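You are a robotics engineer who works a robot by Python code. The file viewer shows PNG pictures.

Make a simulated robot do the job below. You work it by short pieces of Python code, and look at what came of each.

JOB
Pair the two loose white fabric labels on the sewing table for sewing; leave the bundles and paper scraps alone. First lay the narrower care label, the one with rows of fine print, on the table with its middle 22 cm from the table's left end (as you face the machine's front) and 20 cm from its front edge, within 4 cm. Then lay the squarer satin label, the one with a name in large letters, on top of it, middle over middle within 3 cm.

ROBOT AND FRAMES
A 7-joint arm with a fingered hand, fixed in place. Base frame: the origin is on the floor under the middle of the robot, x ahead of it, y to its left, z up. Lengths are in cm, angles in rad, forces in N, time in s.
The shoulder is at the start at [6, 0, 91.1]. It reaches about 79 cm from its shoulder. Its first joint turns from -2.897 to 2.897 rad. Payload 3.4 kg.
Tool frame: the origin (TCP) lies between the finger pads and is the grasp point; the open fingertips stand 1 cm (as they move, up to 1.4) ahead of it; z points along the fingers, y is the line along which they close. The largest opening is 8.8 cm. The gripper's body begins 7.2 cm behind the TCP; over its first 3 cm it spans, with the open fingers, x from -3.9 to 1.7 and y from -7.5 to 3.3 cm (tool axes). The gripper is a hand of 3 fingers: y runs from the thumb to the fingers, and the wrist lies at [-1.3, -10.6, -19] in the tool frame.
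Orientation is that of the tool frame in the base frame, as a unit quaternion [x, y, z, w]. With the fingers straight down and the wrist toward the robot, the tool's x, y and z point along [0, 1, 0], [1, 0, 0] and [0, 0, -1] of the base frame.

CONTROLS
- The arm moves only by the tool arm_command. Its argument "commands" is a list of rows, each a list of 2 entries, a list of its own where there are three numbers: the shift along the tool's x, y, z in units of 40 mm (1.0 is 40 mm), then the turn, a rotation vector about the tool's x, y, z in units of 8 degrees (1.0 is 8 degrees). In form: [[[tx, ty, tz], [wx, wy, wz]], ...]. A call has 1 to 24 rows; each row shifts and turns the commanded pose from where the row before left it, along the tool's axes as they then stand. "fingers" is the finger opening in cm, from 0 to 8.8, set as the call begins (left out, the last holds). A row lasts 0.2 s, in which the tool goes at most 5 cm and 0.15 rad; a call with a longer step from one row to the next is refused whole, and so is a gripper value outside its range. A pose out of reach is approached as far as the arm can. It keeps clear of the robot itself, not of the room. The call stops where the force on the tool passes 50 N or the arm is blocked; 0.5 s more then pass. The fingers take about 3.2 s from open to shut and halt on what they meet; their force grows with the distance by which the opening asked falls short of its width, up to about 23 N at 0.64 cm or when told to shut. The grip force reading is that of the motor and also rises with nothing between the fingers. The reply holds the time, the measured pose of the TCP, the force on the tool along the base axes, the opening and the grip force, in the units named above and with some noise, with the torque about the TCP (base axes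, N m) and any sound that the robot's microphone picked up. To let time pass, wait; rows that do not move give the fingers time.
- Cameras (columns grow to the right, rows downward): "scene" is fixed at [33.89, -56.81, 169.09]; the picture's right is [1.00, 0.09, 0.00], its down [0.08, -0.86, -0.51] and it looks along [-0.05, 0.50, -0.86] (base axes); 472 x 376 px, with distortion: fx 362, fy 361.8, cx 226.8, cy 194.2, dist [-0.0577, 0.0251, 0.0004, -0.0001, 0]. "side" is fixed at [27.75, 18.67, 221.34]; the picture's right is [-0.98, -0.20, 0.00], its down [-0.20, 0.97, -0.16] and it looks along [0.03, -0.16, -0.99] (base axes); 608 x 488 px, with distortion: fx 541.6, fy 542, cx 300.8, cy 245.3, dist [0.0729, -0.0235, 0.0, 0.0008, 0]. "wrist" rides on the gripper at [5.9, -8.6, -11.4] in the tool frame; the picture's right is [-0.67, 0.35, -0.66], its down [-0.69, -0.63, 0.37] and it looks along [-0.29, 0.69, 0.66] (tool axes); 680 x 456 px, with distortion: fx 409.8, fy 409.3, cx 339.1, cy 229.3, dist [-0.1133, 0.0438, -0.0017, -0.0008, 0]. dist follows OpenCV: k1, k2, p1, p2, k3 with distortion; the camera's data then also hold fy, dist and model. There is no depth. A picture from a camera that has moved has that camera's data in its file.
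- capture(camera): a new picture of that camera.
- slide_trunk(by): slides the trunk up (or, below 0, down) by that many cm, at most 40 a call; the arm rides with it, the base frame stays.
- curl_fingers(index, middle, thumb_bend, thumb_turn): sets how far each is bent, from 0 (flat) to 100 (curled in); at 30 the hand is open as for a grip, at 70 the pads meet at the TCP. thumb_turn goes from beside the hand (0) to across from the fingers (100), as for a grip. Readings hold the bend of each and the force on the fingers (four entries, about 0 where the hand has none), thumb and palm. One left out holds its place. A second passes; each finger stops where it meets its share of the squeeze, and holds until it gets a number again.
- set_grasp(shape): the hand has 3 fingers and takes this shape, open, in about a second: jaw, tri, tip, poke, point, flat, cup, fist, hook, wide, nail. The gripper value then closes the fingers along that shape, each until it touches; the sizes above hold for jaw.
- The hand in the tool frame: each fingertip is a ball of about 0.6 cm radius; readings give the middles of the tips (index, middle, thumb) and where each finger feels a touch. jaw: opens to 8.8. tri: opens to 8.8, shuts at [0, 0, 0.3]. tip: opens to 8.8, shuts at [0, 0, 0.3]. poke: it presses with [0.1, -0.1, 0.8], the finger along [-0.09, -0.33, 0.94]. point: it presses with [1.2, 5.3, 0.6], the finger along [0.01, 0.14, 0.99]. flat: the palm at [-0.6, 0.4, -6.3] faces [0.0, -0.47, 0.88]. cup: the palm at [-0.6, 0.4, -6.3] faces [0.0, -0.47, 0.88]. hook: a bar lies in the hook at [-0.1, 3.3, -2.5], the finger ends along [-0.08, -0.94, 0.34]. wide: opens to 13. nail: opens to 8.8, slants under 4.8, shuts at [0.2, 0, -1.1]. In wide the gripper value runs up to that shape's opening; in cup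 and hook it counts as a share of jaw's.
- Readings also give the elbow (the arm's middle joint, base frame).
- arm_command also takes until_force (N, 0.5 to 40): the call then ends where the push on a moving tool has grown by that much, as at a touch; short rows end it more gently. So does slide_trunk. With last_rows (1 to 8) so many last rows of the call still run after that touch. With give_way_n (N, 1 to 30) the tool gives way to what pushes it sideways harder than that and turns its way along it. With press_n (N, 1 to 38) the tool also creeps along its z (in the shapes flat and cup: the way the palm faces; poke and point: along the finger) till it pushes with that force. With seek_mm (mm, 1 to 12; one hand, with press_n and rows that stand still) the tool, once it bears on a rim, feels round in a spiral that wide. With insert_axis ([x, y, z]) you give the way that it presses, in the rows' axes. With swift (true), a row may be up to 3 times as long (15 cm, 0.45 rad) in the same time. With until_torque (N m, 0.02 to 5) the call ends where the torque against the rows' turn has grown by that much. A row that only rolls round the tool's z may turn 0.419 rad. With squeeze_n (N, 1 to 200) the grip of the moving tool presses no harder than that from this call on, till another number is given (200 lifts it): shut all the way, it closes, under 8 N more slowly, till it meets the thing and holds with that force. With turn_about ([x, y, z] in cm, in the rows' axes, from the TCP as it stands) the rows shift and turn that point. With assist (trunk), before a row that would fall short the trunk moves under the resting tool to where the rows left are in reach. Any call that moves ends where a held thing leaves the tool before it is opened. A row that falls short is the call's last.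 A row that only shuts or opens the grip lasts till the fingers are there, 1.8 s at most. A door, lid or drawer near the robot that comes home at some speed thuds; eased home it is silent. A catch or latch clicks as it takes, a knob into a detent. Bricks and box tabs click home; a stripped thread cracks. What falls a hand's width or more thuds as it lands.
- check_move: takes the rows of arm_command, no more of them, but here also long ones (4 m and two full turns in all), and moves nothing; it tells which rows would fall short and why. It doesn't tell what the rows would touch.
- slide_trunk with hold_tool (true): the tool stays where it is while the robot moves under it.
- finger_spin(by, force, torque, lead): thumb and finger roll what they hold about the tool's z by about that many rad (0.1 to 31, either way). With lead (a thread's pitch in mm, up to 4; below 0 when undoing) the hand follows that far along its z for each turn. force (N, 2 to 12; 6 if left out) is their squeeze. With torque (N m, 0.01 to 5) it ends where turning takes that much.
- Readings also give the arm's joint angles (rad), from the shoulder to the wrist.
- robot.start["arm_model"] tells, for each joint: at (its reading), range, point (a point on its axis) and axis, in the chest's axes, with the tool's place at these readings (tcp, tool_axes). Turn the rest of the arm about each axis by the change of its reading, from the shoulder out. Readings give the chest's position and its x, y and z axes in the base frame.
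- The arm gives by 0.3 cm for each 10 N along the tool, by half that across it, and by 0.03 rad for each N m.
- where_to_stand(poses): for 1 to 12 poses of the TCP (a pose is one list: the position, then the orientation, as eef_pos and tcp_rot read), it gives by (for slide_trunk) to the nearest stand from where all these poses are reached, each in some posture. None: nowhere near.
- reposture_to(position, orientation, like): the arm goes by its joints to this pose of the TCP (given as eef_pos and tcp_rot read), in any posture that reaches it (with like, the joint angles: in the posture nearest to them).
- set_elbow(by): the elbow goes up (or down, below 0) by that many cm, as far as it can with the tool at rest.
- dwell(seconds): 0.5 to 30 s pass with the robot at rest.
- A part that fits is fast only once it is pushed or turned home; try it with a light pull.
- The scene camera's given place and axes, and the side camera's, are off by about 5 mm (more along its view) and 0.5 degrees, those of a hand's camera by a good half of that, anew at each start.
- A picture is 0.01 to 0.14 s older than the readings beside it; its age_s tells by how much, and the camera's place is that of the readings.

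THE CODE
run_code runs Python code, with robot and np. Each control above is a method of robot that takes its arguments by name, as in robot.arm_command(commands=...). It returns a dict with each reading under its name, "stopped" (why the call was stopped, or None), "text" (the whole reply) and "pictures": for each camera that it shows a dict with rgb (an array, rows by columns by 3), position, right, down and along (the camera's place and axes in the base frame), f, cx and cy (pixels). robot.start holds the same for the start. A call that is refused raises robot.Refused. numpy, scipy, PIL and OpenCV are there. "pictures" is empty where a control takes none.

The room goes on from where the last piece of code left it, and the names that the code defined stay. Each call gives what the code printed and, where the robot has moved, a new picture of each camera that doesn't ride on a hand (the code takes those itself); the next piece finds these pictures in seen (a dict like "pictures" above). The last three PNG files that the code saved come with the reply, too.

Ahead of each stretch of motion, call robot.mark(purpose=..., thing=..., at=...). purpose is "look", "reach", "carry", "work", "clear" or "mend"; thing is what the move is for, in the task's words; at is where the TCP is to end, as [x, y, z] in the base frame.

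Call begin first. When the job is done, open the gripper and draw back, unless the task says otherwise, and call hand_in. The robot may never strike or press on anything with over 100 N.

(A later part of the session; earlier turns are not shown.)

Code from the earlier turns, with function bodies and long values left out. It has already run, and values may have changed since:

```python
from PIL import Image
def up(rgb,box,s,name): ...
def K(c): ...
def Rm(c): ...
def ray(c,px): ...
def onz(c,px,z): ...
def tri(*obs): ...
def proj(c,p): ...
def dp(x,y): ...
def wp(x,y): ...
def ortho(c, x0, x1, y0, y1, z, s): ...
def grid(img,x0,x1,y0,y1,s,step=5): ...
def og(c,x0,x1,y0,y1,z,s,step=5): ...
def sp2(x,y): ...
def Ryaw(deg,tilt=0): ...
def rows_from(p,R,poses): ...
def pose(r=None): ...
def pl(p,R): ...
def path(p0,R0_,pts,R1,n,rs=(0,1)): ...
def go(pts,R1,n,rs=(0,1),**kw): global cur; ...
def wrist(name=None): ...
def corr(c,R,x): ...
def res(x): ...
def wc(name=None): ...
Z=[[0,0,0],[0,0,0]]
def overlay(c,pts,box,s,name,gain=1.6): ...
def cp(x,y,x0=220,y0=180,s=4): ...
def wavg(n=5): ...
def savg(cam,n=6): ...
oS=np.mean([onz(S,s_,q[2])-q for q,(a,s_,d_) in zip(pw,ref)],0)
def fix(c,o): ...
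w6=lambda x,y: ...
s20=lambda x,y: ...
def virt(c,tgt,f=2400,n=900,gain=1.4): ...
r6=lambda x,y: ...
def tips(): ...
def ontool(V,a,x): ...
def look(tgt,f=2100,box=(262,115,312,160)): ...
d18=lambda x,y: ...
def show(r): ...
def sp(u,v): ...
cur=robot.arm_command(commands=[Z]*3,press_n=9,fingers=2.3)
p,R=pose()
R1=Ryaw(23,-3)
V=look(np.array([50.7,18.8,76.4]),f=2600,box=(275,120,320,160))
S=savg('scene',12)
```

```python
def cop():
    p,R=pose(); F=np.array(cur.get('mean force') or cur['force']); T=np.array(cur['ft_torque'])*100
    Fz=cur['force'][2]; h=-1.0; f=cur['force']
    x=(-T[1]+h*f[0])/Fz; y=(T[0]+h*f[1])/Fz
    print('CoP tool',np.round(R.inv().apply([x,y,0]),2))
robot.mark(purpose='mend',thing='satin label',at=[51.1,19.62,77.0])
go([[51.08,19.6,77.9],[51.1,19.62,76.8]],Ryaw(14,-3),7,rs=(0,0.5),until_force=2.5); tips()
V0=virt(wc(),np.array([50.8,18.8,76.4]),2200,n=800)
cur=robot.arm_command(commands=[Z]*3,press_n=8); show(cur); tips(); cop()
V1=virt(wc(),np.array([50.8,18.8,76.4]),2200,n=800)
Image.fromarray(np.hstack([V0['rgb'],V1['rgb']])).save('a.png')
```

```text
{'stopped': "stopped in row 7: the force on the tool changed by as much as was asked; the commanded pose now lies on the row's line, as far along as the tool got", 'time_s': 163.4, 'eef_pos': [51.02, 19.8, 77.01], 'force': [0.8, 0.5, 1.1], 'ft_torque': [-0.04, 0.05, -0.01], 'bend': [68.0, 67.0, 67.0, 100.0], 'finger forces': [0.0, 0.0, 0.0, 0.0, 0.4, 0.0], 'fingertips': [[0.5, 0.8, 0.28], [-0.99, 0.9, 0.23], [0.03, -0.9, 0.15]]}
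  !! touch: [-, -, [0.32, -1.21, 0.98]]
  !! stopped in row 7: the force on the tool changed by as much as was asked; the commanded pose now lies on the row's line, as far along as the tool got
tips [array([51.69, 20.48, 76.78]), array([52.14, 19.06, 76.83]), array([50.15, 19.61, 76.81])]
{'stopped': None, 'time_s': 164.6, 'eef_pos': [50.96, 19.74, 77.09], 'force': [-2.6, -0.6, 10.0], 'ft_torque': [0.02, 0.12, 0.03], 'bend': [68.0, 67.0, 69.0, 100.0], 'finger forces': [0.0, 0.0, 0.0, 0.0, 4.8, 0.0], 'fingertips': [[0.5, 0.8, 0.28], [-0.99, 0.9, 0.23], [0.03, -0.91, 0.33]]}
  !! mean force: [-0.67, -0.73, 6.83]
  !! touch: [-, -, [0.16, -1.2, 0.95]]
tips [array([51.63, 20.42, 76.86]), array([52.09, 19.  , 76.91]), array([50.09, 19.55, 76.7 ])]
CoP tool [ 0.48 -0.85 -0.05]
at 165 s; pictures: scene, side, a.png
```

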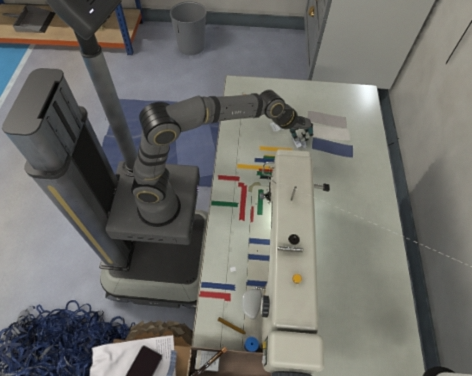

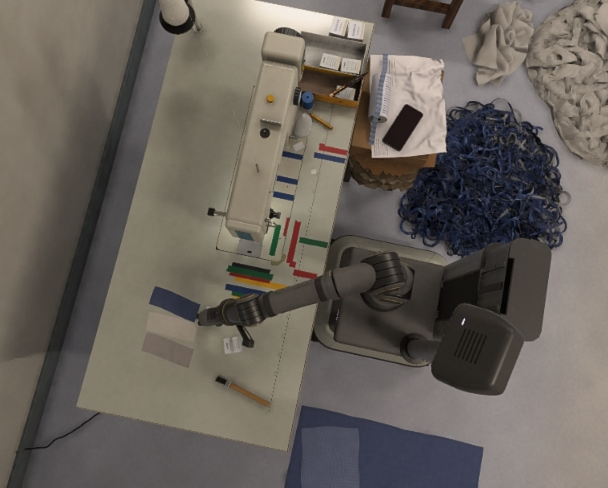

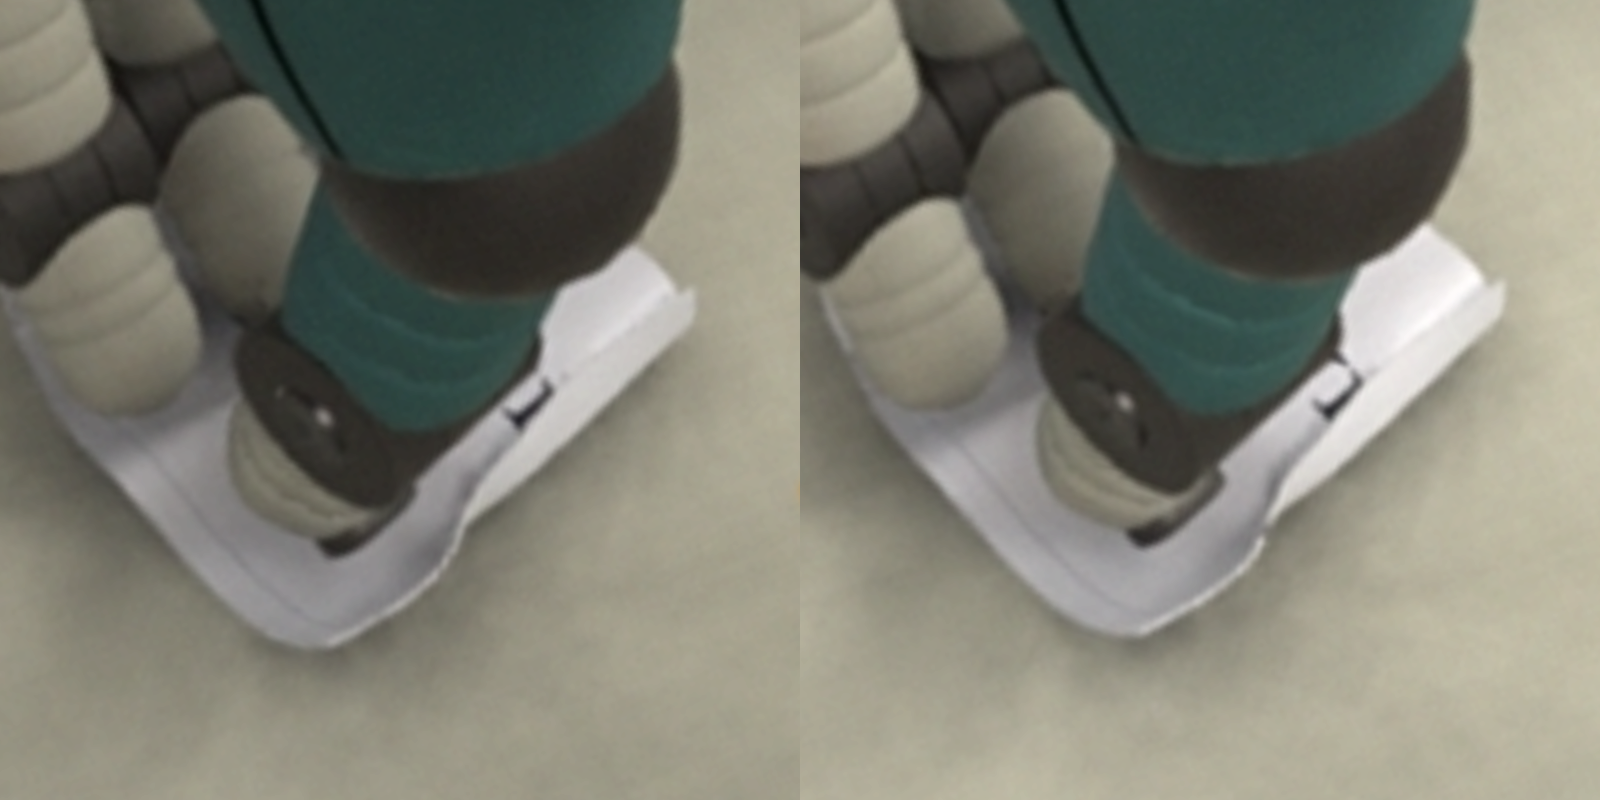

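```python
robot.mark(purpose='mend',thing='satin label',at=[50.4,19.6,77.1])
cur=robot.arm_command(commands=[[[0,0,0],[1.9/8,0,0]]]*2,press_n=9,turn_about=[0.2,0,0.95]); show(cur); tips(); cop()
V0=virt(wc(),np.array([50.8,18.8,76.4]),2200,n=800)
cur=robot.arm_command(commands=[[[0,-0.2/4,0],[0,0,0]]]*3,press_n=9,fingers=1.7); show(cur); tips(); cop()
V1=virt(wc(),np.array([50.8,18.8,76.4]),2200,n=800)
Image.fromarray(np.hstack([V0['rgb'],V1['rgb']])).save('a.png')
S=savg('scene',2); up(S['rgb'],(275,120,320,160),20,'b.png')
```

```text
{'stopped': None, 'time_s': 165.5, 'eef_pos': [51.11, 19.95, 76.98], 'force': [2.1, -0.2, 8.7], 'ft_torque': [0.02, 0.0, 0.02], 'bend': [68.0, 68.0, 66.0, 100.0], 'finger forces': [0.8, 0.0, 0.0, 0.0, 1.0, 0.1], 'fingertips': [[0.5, 0.8, 0.28], [-0.99, 0.9, 0.23], [-0.01, -1.05, 0.19]]}
  !! touch: [[0.82, 0.86, 0.97], -, [0.31, -1.36, 0.98]]
tips [array([51.76, 20.63, 76.7 ]), array([52.22, 19.21, 76.74]), array([50.09, 19.69, 76.8 ])]
CoP tool [ 0.3  -0.17  0.  ]
{'stopped': None, 'time_s': 166.8, 'eef_pos': [50.48, 19.67, 76.82], 'force': [0.4, 0.0, 5.0], 'ft_torque': [0.02, -0.04, 0.02], 'bend': [69.0, 66.0, 81.0, 100.0], 'finger forces': [0.6, 0.0, 0.1, 0.1, 0.1, 0.0], 'fingertips': [[0.54, 0.96, 0.22], [-0.9, 1.19, 0.16], [0.13, -0.16, -0.1]]}
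  !! touch: [[0.8, 0.88, 0.79], -, -]
tips [array([51.28, 20.43, 76.6 ]), array([51.85, 19.08, 76.65]), array([50.29, 19.76, 76.92])]
CoP tool [ 0.21  0.8  -0.  ]
at 167 s; pictures: scene, side, a.png, b.png
```

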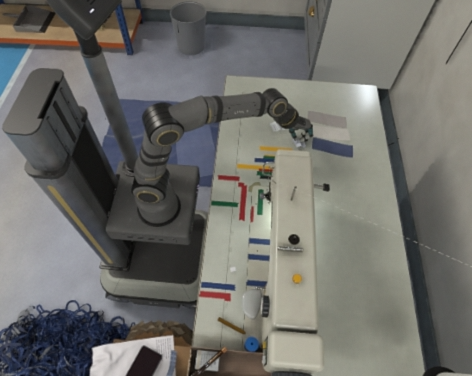

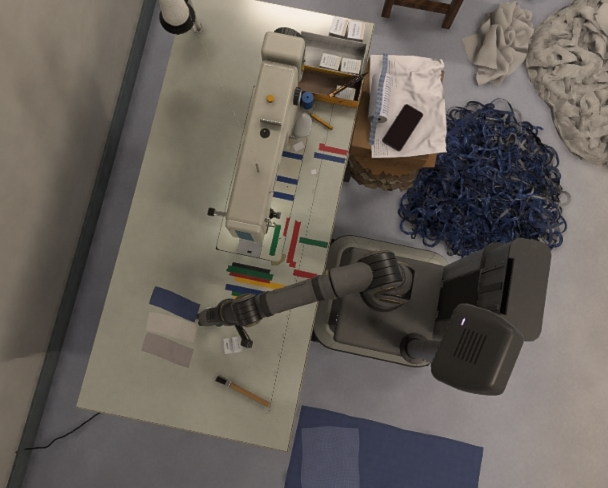

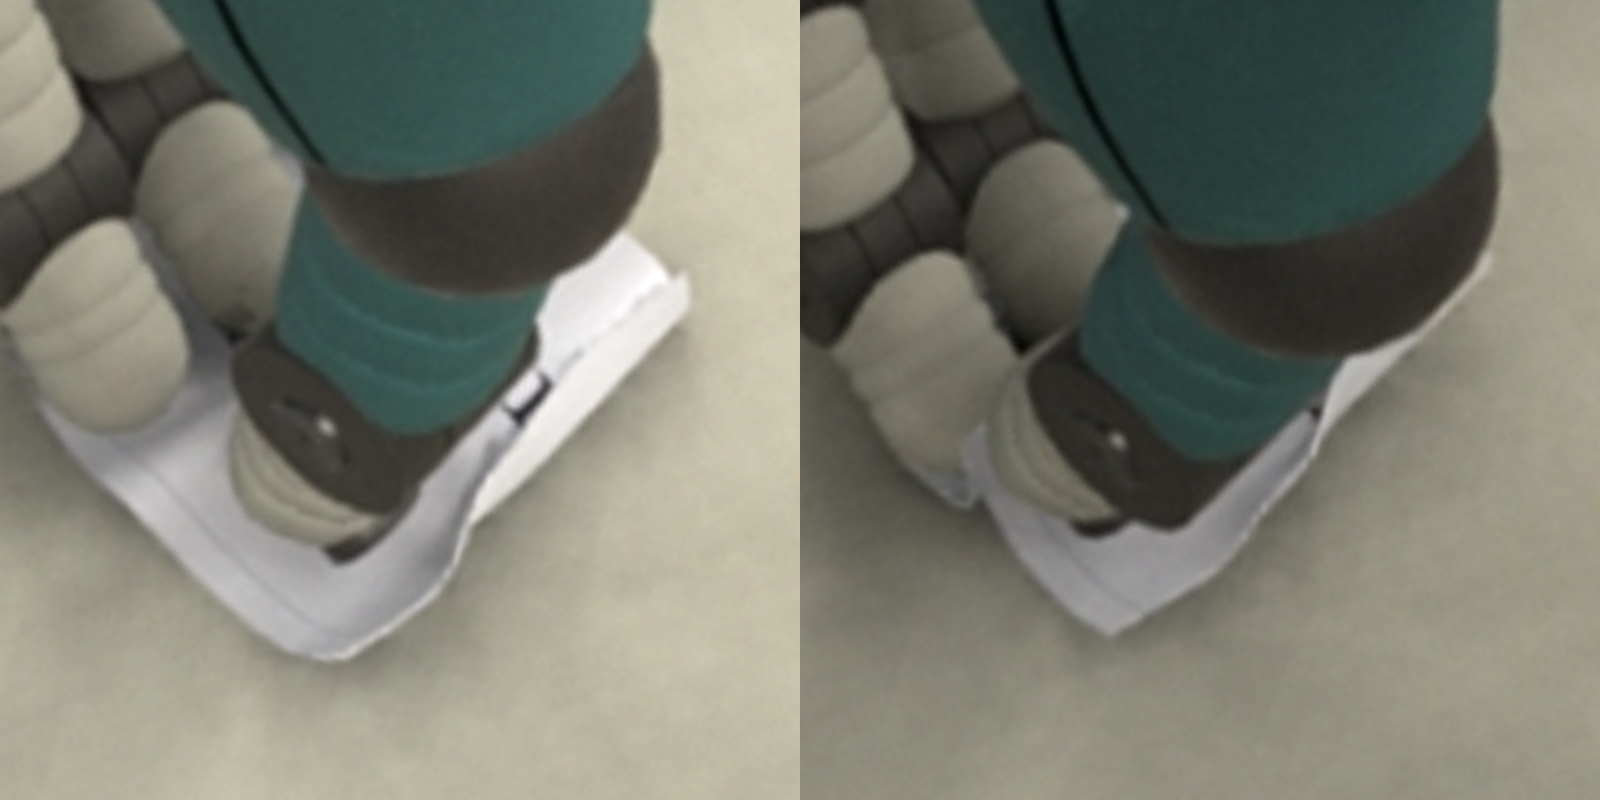

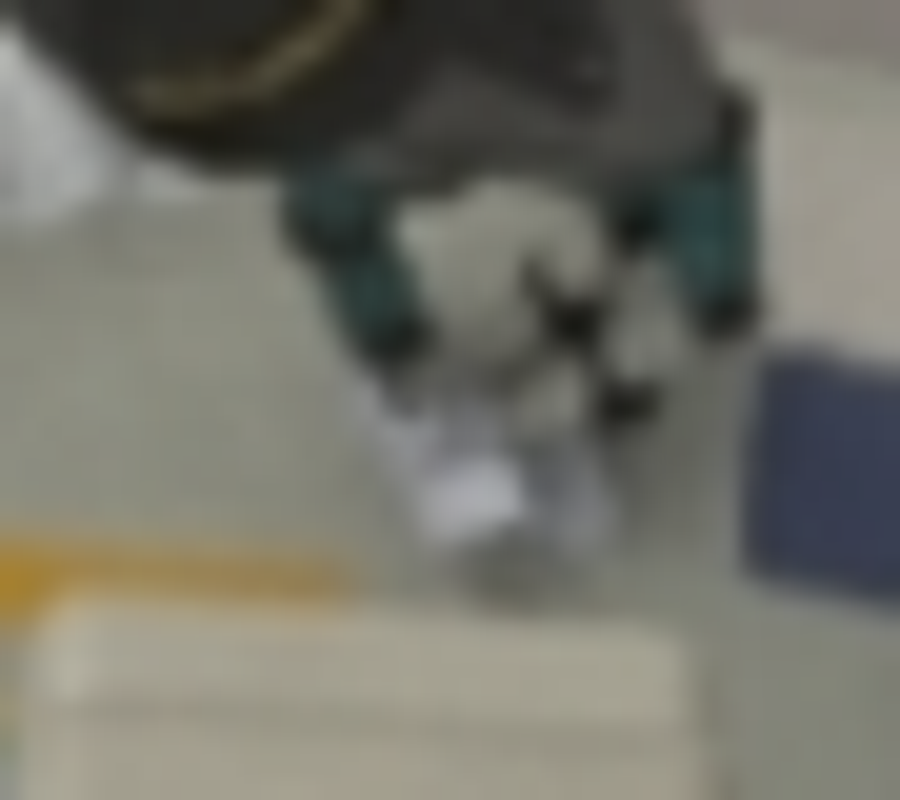

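```python
robot.mark(purpose='mend',thing='satin label',at=[50.5,19.7,77.0])
cur=robot.curl_fingers(index=65,middle=65,thumb_bend=63,thumb_turn=100)
V0=virt(wc(),np.array([50.5,18.8,76.4]),2200,n=900); Image.fromarray(V0['rgb']).save('a.png')
show(cur); tips(); cop()
S=savg('scene',2); up(S['rgb'],(275,120,320,160),20,'b.png')
```

```text
{'stopped': None, 'time_s': 168.6, 'eef_pos': [50.38, 19.77, 76.97], 'force': [-1.1, 0.7, 7.4], 'ft_torque': [-0.04, 0.07, -0.01], 'bend': [65.0, 66.0, 66.0, 100.0], 'finger forces': [0.0, 0.0, 0.0, 0.0, 2.9, 0.1], 'fingertips': [[0.49, 1.37, 0.23], [-0.94, 1.12, 0.34], [-0.11, -1.0, 0.13]]}
  !! mean force: [-0.08, 0.28, 8.09]
  !! touch: [-, -, [0.14, -1.26, 1.01]]
tips [array([51.59, 20.58, 76.72]), array([51.69, 19.13, 76.62]), array([49.44, 19.42, 76.85])]
CoP tool [-0.42 -0.93  0.01]
at 169 s; pictures: scene, side, a.png, b.png
```

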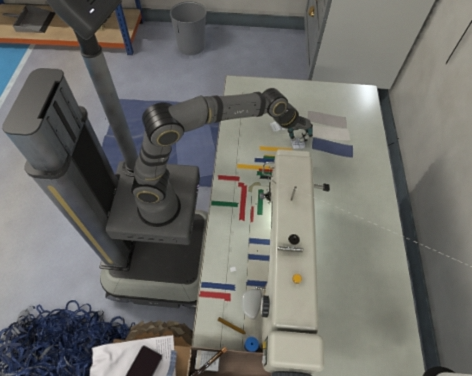

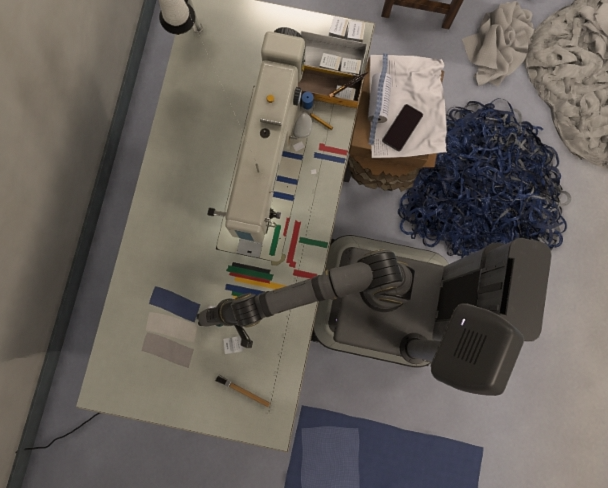

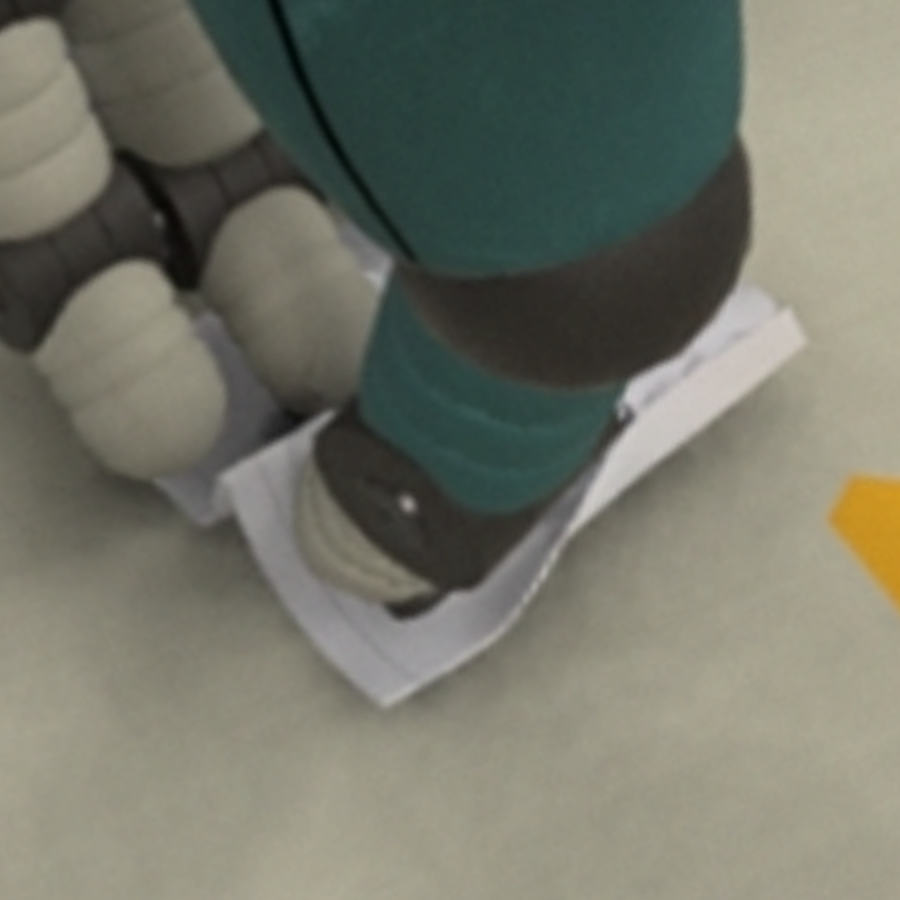

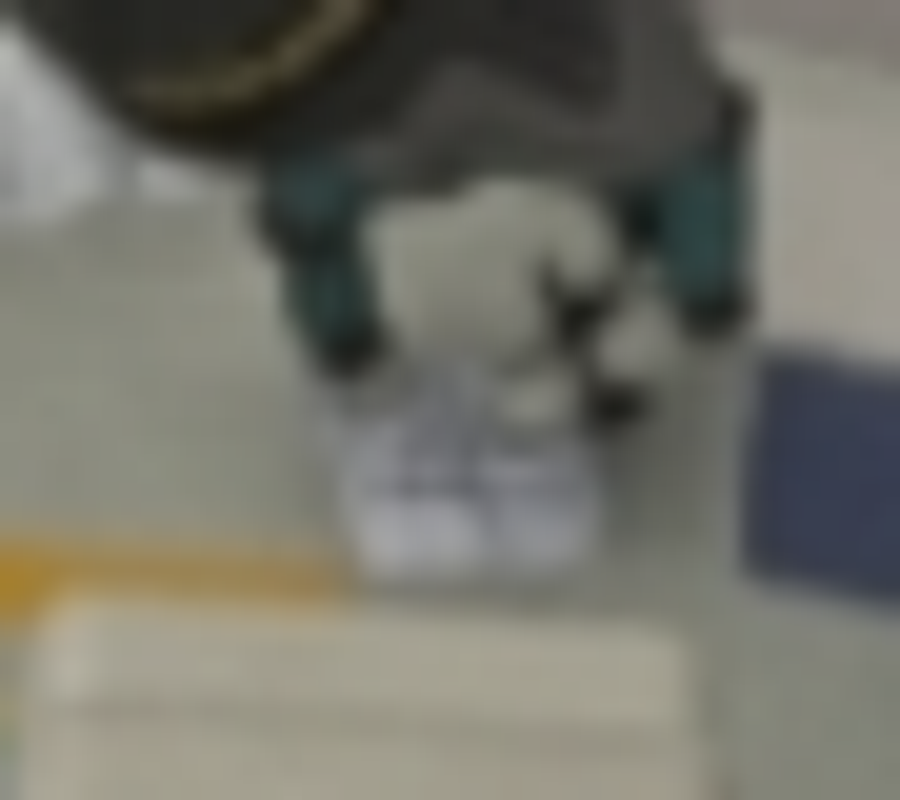

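```python
robot.mark(purpose='mend',thing='satin label',at=[50.4,19.75,77.0])
cur=robot.arm_command(commands=[[[0,0,0],[1.6/8,0,0]]]*2,press_n=8,turn_about=[0.0,0,0.95]); show(cur); tips(); cop()
V0=virt(wc(),np.array([50.3,18.6,76.4]),2200,n=800)
cur=robot.curl_fingers(index=63,middle=63,thumb_bend=55,thumb_turn=100)
V1=virt(wc(),np.array([50.3,18.6,76.4]),2200,n=800)
Image.fromarray(np.hstack([V0['rgb'],V1['rgb']])).save('a.png')
show(cur); tips(); cop()
S=savg('scene',2); up(S['rgb'],(275,120,320,160),20,'b.png')
```

```text
{'stopped': None, 'time_s': 170.2, 'eef_pos': [50.63, 19.68, 77.0], 'force': [1.4, 0.3, 8.4], 'ft_torque': [0.03, -0.11, -0.02], 'bend': [67.0, 67.0, 60.0, 100.0], 'finger forces': [1.5, 0.1, 0.1, 0.0, 0.0, 0.0], 'fingertips': [[0.58, 1.12, 0.21], [-0.84, 0.98, 0.22], [-0.11, -1.94, 0.23]]}
  !! touch: [[0.88, 1.08, 0.88], -, -]
tips [array([51.56, 20.51, 76.72]), array([51.77, 19.1 , 76.72]), array([48.76, 19.1 , 76.89])]
CoP tool [ 0.03  1.18 -0.07]
{'stopped': None, 'time_s': 171.7, 'eef_pos': [50.63, 19.69, 77.03], 'force': [-0.3, 0.3, 8.3], 'ft_torque': [0.03, -0.13, 0.0], 'bend': [66.0, 65.0, 58.0, 100.0], 'finger forces': [2.0, 0.1, 0.0, 0.0, 0.0, 0.0], 'fingertips': [[0.54, 1.07, 0.28], [-0.94, 1.17, 0.34], [0.03, -2.31, 0.26]]}
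  !! mean force: [0.19, 0.04, 7.72]
  !! touch: [[0.8, 1.17, 0.84], -, -]
tips [array([51.52, 20.47, 76.69]), array([51.97, 19.05, 76.62]), array([48.37, 19.16, 76.91])]
CoP tool [-0.07  1.63 -0.1 ]
at 172 s; pictures: scene, side, a.png, b.png
```

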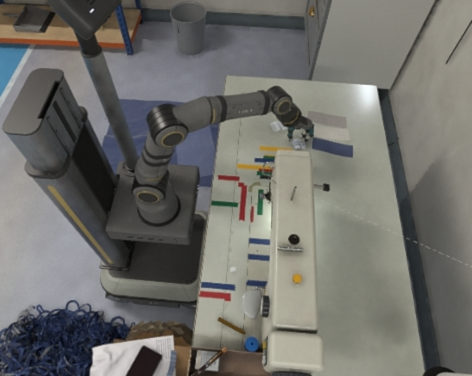

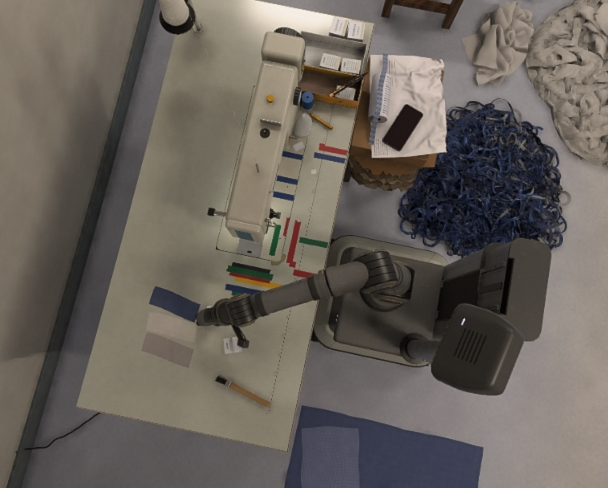

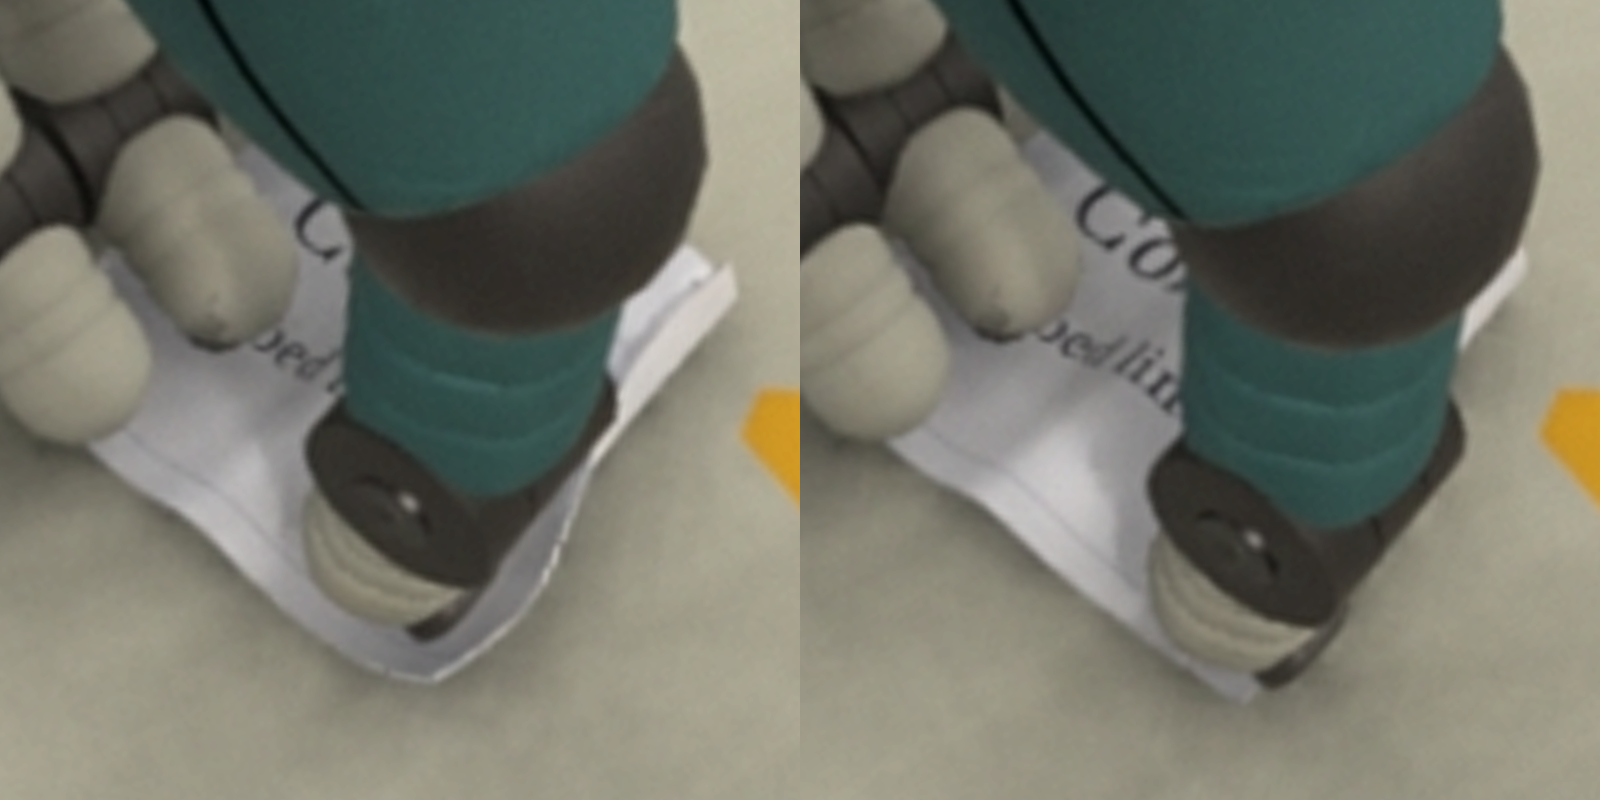

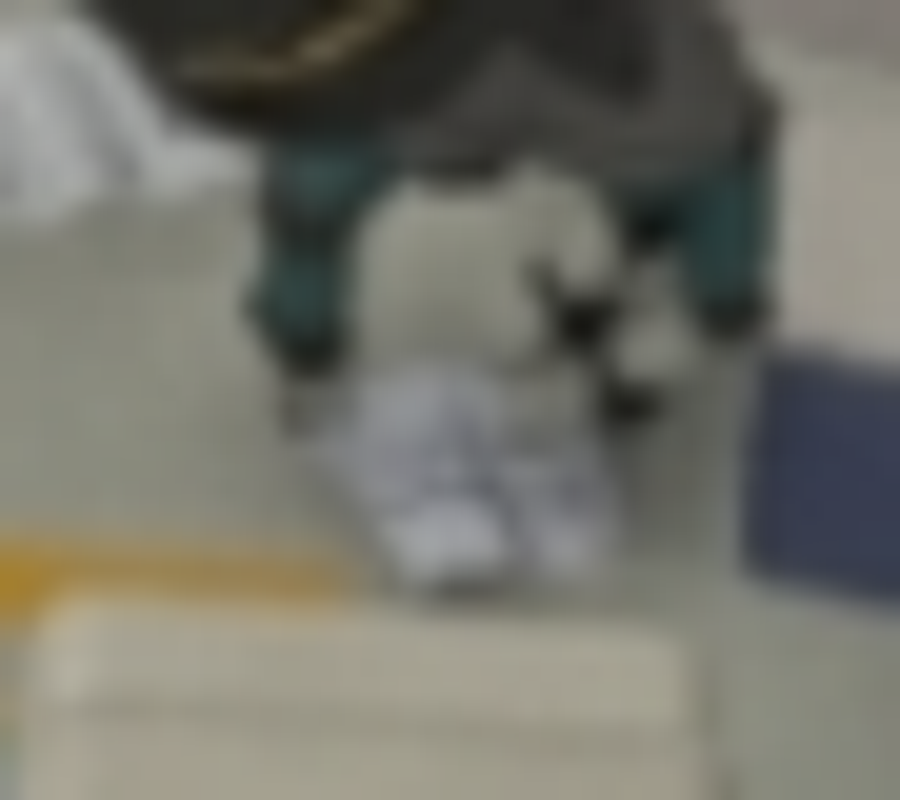

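```python
p,R=pose()
robot.mark(purpose='mend',thing='satin label',at=[50.9,19.0,79.4])
go([p+np.array([0,0,1.5]),[50.9,19.0,79.7]],Ryaw(12,2),6); 
V=look(np.array([50.6,18.4,76.3]),f=2600,box=(275,120,320,160))
```

```text
{'stopped': 'stopped in row 4: the held thing left the tool; the commanded pose is now the measured one', 'time_s': 172.9, 'eef_pos': [50.66, 19.44, 78.38], 'force': [-0.4, 0.5, 0.8], 'ft_torque': [0.03, 0.04, 0.0], 'bend': [62.0, 63.0, 56.0, 100.0], 'finger forces': [0.1, 0.0, 0.1, 0.0, 0.0, 0.0], 'fingertips': [[0.54, 1.41, 0.4], [-0.91, 1.27, 0.34], [0.03, -2.31, 0.26]]}
  !! stopped in row 4: the held thing left the tool; the commanded pose is now the measured one
tips [array([51.89, 20.28, 77.9 ]), array([52.08, 18.83, 77.97]), array([48.39, 18.95, 78.25])]
at 173 s; pictures: scene, side, a.png, b.png
```

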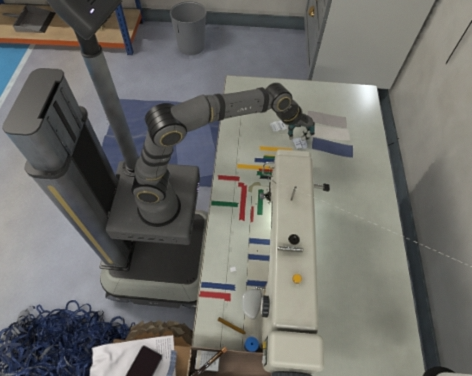

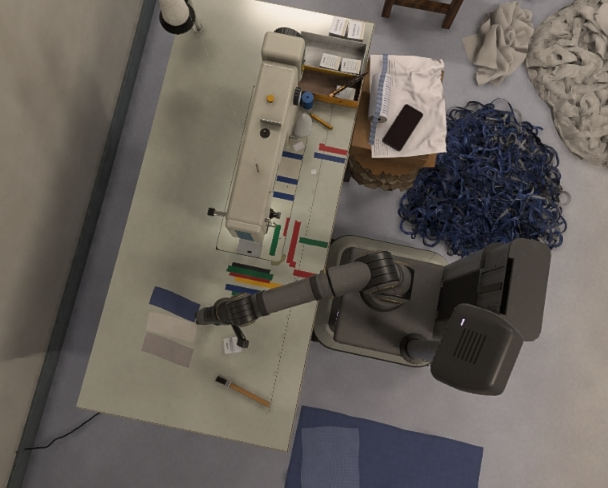

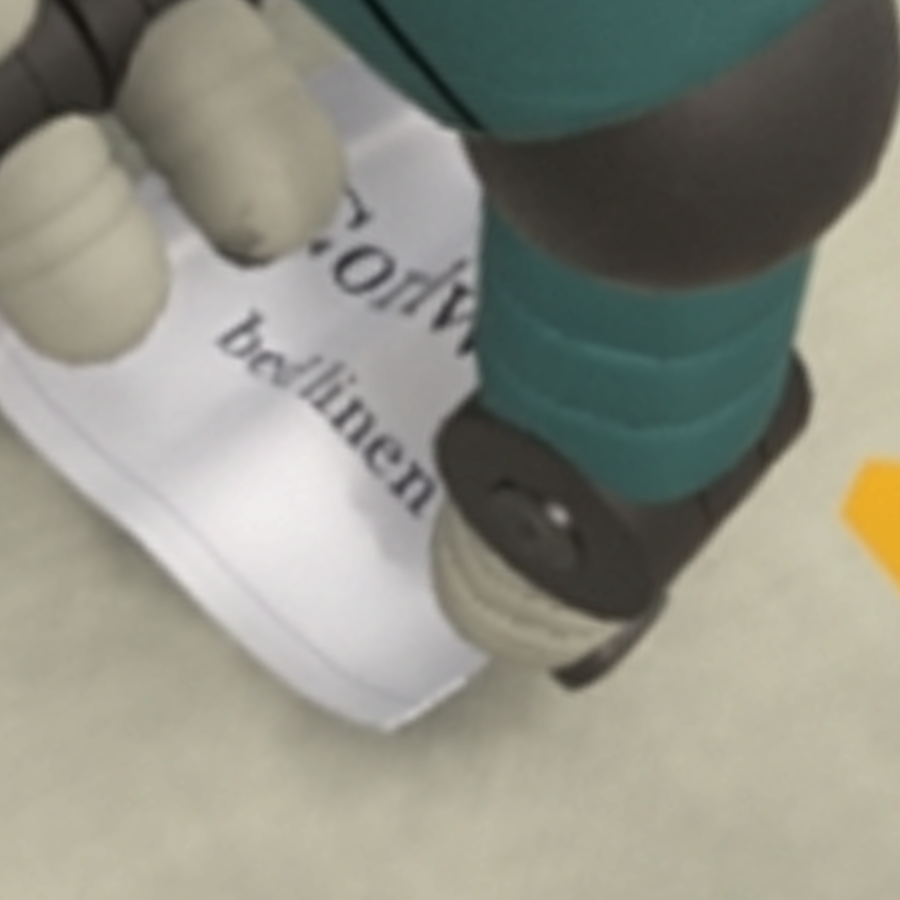

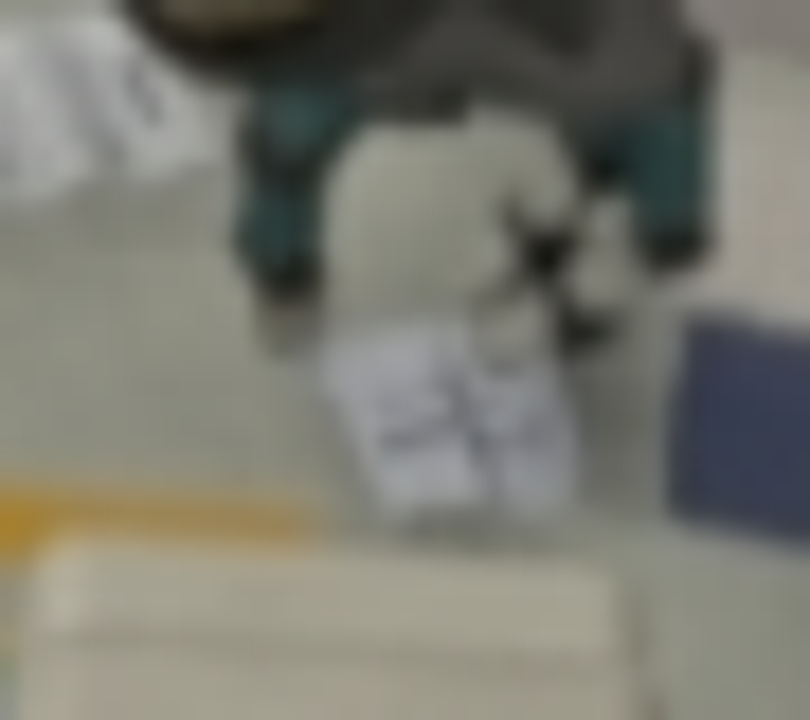

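```python
p,R=pose()
robot.mark(purpose='look',thing='satin label',at=[float(x) for x in p])
cur=robot.curl_fingers(thumb_bend=28); show(cur)
V=look(np.array([50.6,18.4,76.3]),f=2400,box=(283,129,318,159))
S=savg('scene',12); up(S['rgb'],(283,129,313,154),32,'b.png')
```

```text
{'stopped': None, 'time_s': 174.3, 'eef_pos': [50.68, 19.45, 78.38], 'force': [0.2, 0.7, -0.5], 'ft_torque': [0.01, 0.04, -0.01], 'bend': [62.0, 63.0, 35.0, 98.0], 'finger forces': [0.1, 0.1, 0.0, 0.0, 0.0, 0.0], 'fingertips': [[0.55, 1.38, 0.27], [-0.91, 1.27, 0.34], [0.04, -5.09, 0.08]]}
  !! mean force: [-0.11, 0.15, -0.24]
tips [array([51.89, 20.29, 78.04]), array([52.1 , 18.84, 77.97]), array([45.71, 18.35, 78.57])]
at 174 s; pictures: scene, side, a.png, b.png
```

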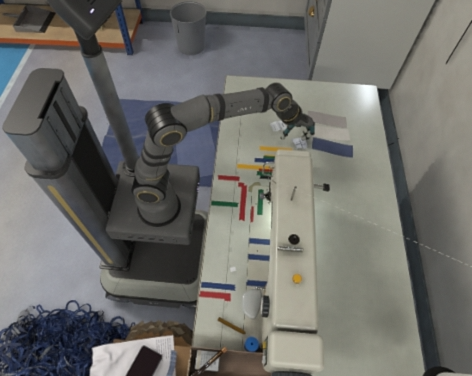

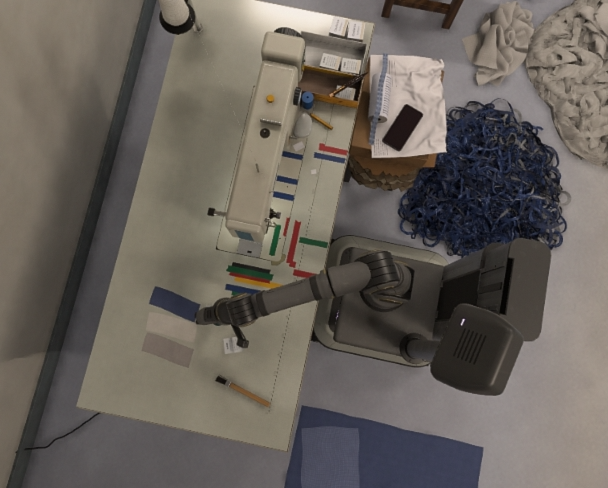

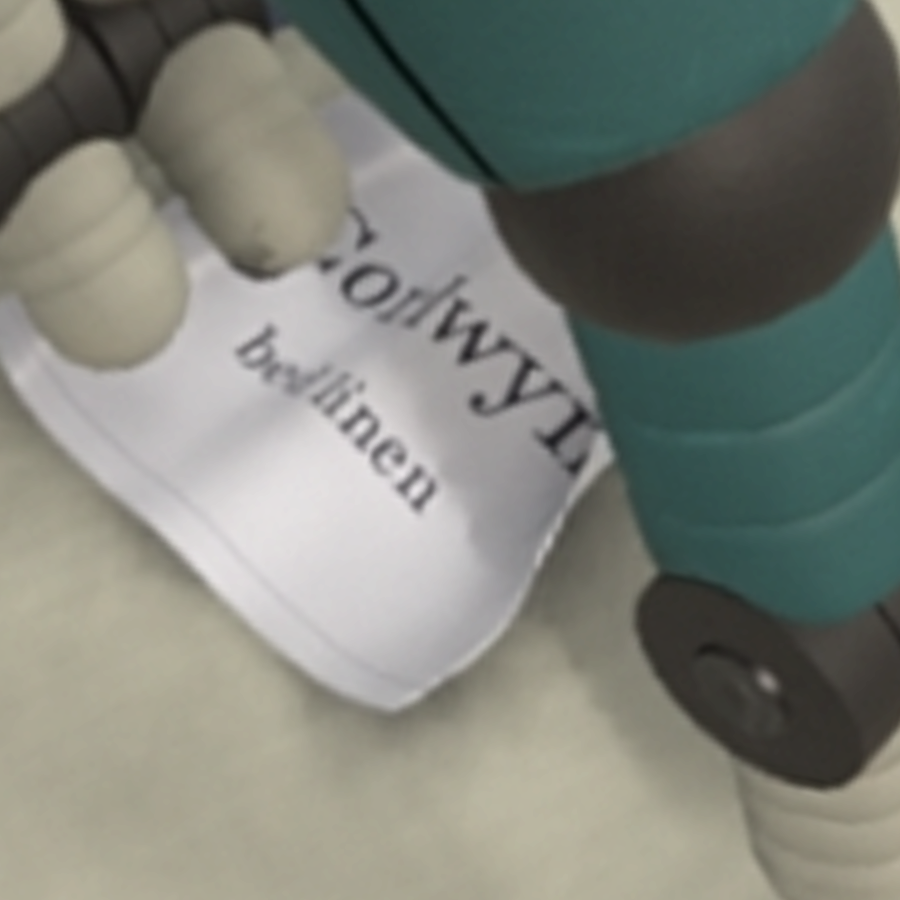

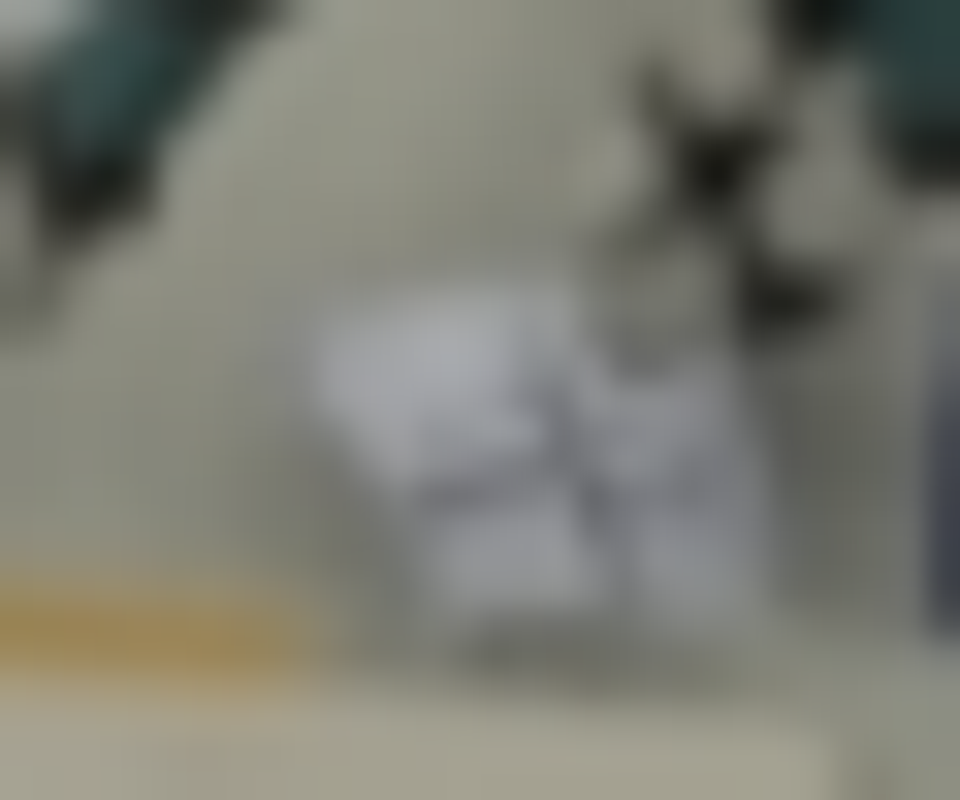

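```python
Sf=fix(S,oS)
def sp(u,v): return (283+u/32-0.5,129+v/32-0.5)
for nm,px in dict(B=(10,385),C=(175,545),D=(392,712),K=(510,620),H=(565,515),H2=(605,435),n=(560,440),y=(515,385),l=(430,300),Cc=(335,240),E=(350,95),Em=(175,198)).items():
    print(nm,[np.round(onz(V,px,z)[:2],2) for z in (76.05,76.4,76.8)])
print('scene')
for nm,px in dict(D=(270,305),G=(440,640),F=(600,600),E=(775,645),n=(425,500),l=(555,460),Em=(735,370)).items():
    print(nm,[np.round(onz(Sf,sp(*px),z)[:2],2) for z in (76.05,76.4,76.8)])
print('hem in pressed picture',[np.round(onz(V0,px,z)[:2],2) for px,z in (((738,293),76.05),((730,262),76.55),((595,465),76.05),((690,245),76.6))])
```

```text
B [array([52.92, 20.87]), array([52.64, 20.93]), array([52.32, 21.01])]
C [array([51.  , 20.43]), array([50.77, 20.51]), array([50.5 , 20.59])]
D [array([49.03, 19.75]), array([48.85, 19.84]), array([48.64, 19.95])]
K [array([49.27, 18.68]), array([49.08, 18.8 ]), array([48.86, 18.93])]
H [array([49.85, 17.88]), array([49.64, 18.02]), array([49.41, 18.18])]
H2 [array([50.32, 17.25]), array([50.1, 17.4]), array([49.85, 17.58])]
n [array([50.44, 17.56]), array([50.22, 17.71]), array([49.97, 17.88])]
y [array([51.05, 17.58]), array([50.81, 17.73]), array([50.55, 17.9 ])]
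l [array([52.09, 17.73]), array([51.83, 17.87]), array([51.53, 18.04])]
Cc [array([52.99, 18.07]), array([52.71, 18.21]), array([52.39, 18.36])]
E [array([54.34, 17.21]), array([54.03, 17.37]), array([53.67, 17.55])]
Em [array([54.02, 18.97]), array([53.71, 19.08]), array([53.36, 19.21])]
scene
D [array([48.84, 19.92]), array([48.79, 19.63]), array([48.73, 19.3 ])]
G [array([50.55, 15.74]), array([50.49, 15.46]), array([50.42, 15.15])]
F [array([52.17, 16.4 ]), array([52.11, 16.12]), array([52.03, 15.8 ])]
E [array([53.93, 15.99]), array([53.86, 15.72]), array([53.78, 15.4 ])]
n [array([50.41, 17.52]), array([50.35, 17.24]), array([50.28, 16.92])]
l [array([51.74, 18.17]), array([51.68, 17.88]), array([51.6 , 17.55])]
Em [array([53.61, 19.52]), array([53.54, 19.23]), array([53.45, 18.9 ])]
hem in pressed picture [array([50.14, 15.63]), array([50.1 , 15.81]), array([49.29, 17.53]), array([50.36, 16.  ])]
at 174 s; pictures: none, as the robot has not moved
```

```python
robot.mark(purpose='reach',thing='satin label',at=[51.6,18.44,77.0])
go([[51.3,18.75,78.35],[51.58,18.45,78.0]],Ryaw(15,1),5,fingers=4.8)
V=look(np.array([51.5,18.4,76.4]),f=2000,box=(280,125,320,160))
```

```text
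{'stopped': None, 'time_s': 175.7, 'eef_pos': [51.51, 18.59, 77.98], 'force': [-0.7, 0.1, -0.2], 'ft_torque': [0.01, 0.0, -0.01], 'bend': [48.0, 48.0, 49.0, 100.0], 'finger forces': [0.0, 0.1, 0.0, 0.0, 0.0, 0.0], 'fingertips': [[0.49, 2.99, 0.46], [-0.94, 3.02, 0.28], [-0.04, -3.07, 0.29]]}
tips [array([54.25, 19.85, 77.45]), array([54.66, 18.48, 77.63]), array([48.55, 17.74, 77.76])]
at 176 s; pictures: scene, side, a.png, b.png
```

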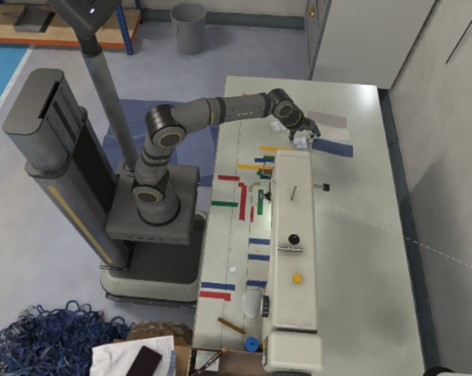

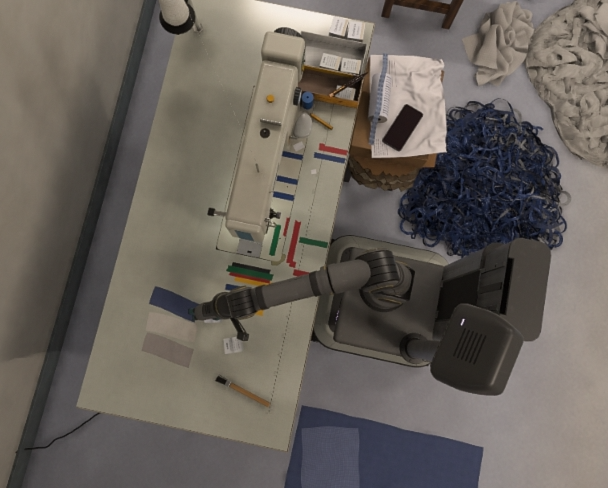

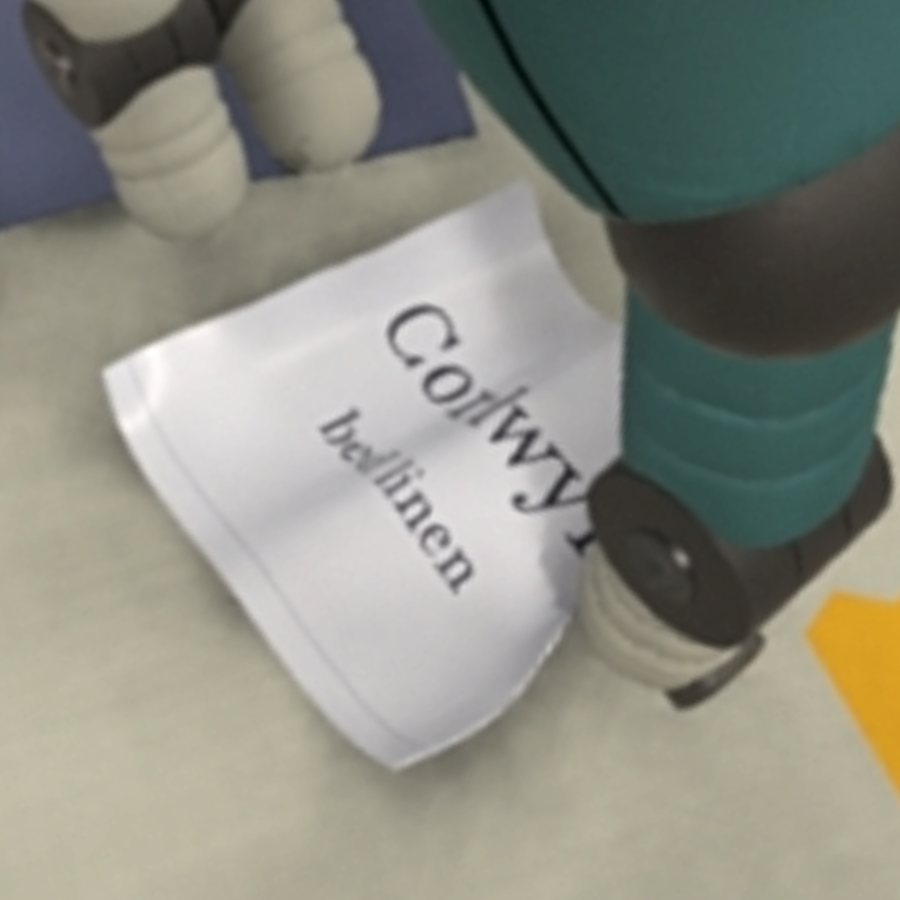

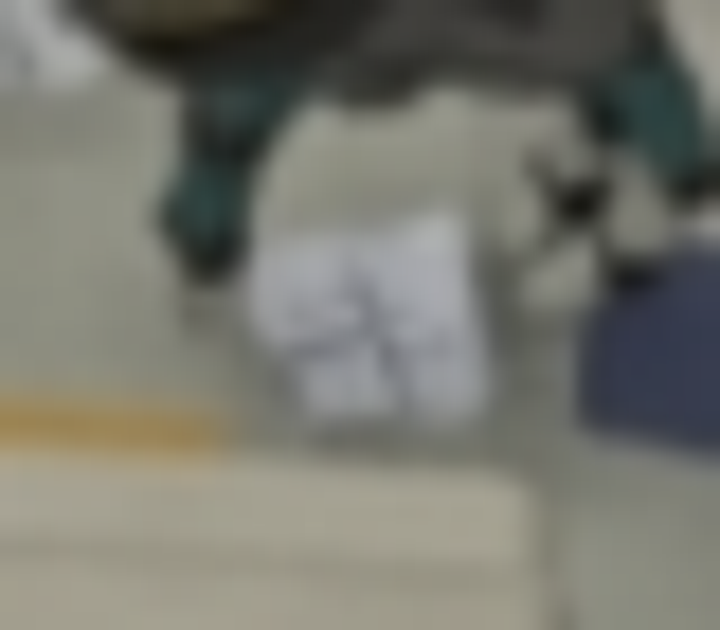

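```python
robot.mark(purpose='reach',thing='satin label',at=[51.58,18.45,76.97])
go([[51.58,18.45,76.9]],Ryaw(15,1.5),5,until_force=1.5); tips()
V0=virt(wc(),np.array([51.5,18.4,76.4]),1900,n=800)
cur=robot.curl_fingers(index=55,middle=55,thumb_bend=55,thumb_turn=100); show(cur); tips()
V1=virt(wc(),np.array([51.5,18.4,76.4]),1900,n=800)
Image.fromarray(np.hstack([V0['rgb'],V1['rgb']])).save('a.png')
S=savg('scene',4); up(S['rgb'],(280,125,320,160),22,'b.png')
```

```text
{'stopped': "stopped in row 5: the force on the tool changed by as much as was asked; the commanded pose now lies on the row's line, as far along as the tool got", 'time_s': 177.3, 'eef_pos': [51.6, 18.3, 77.14], 'force': [-0.3, -0.4, 0.7], 'ft_torque': [-0.01, -0.05, -0.02], 'bend': [48.0, 48.0, 49.0, 100.0], 'finger forces': [0.6, 0.5, 0.1, 0.0, 0.0, 0.0], 'fingertips': [[0.57, 3.0, 0.32], [-0.94, 3.02, 0.28], [-0.04, -3.07, 0.29]]}
  !! touch: [[0.74, 3.2, 1.07], [-0.6, 2.95, 1.01], -]
  !! stopped in row 5: the force on the tool changed by as much as was asked; the commanded pose now lies on the row's line, as far along as the tool got
tips [array([54.35, 19.61, 76.75]), array([54.75, 18.16, 76.8 ]), array([48.64, 17.47, 76.92])]
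{'stopped': None, 'time_s': 178.2, 'eef_pos': [51.72, 18.42, 77.1], 'force': [1.8, 0.2, 1.5], 'ft_torque': [-0.03, -0.01, -0.01], 'bend': [54.0, 54.0, 52.0, 100.0], 'finger forces': [1.3, 0.0, 0.0, 0.0, 0.0, 0.0], 'fingertips': [[0.47, 2.23, 0.43], [-0.94, 2.41, 0.25], [-0.07, -2.37, 0.31]]}
  !! mean force: [0.55, -0.14, 1.02]
  !! touch: [[0.79, 2.44, 0.98], -, -]
tips [array([53.75, 19.44, 76.62]), array([54.28, 18.12, 76.8 ]), array([49.44, 17.74, 76.84])]
at 178 s; pictures: scene, side, a.png, b.png
```

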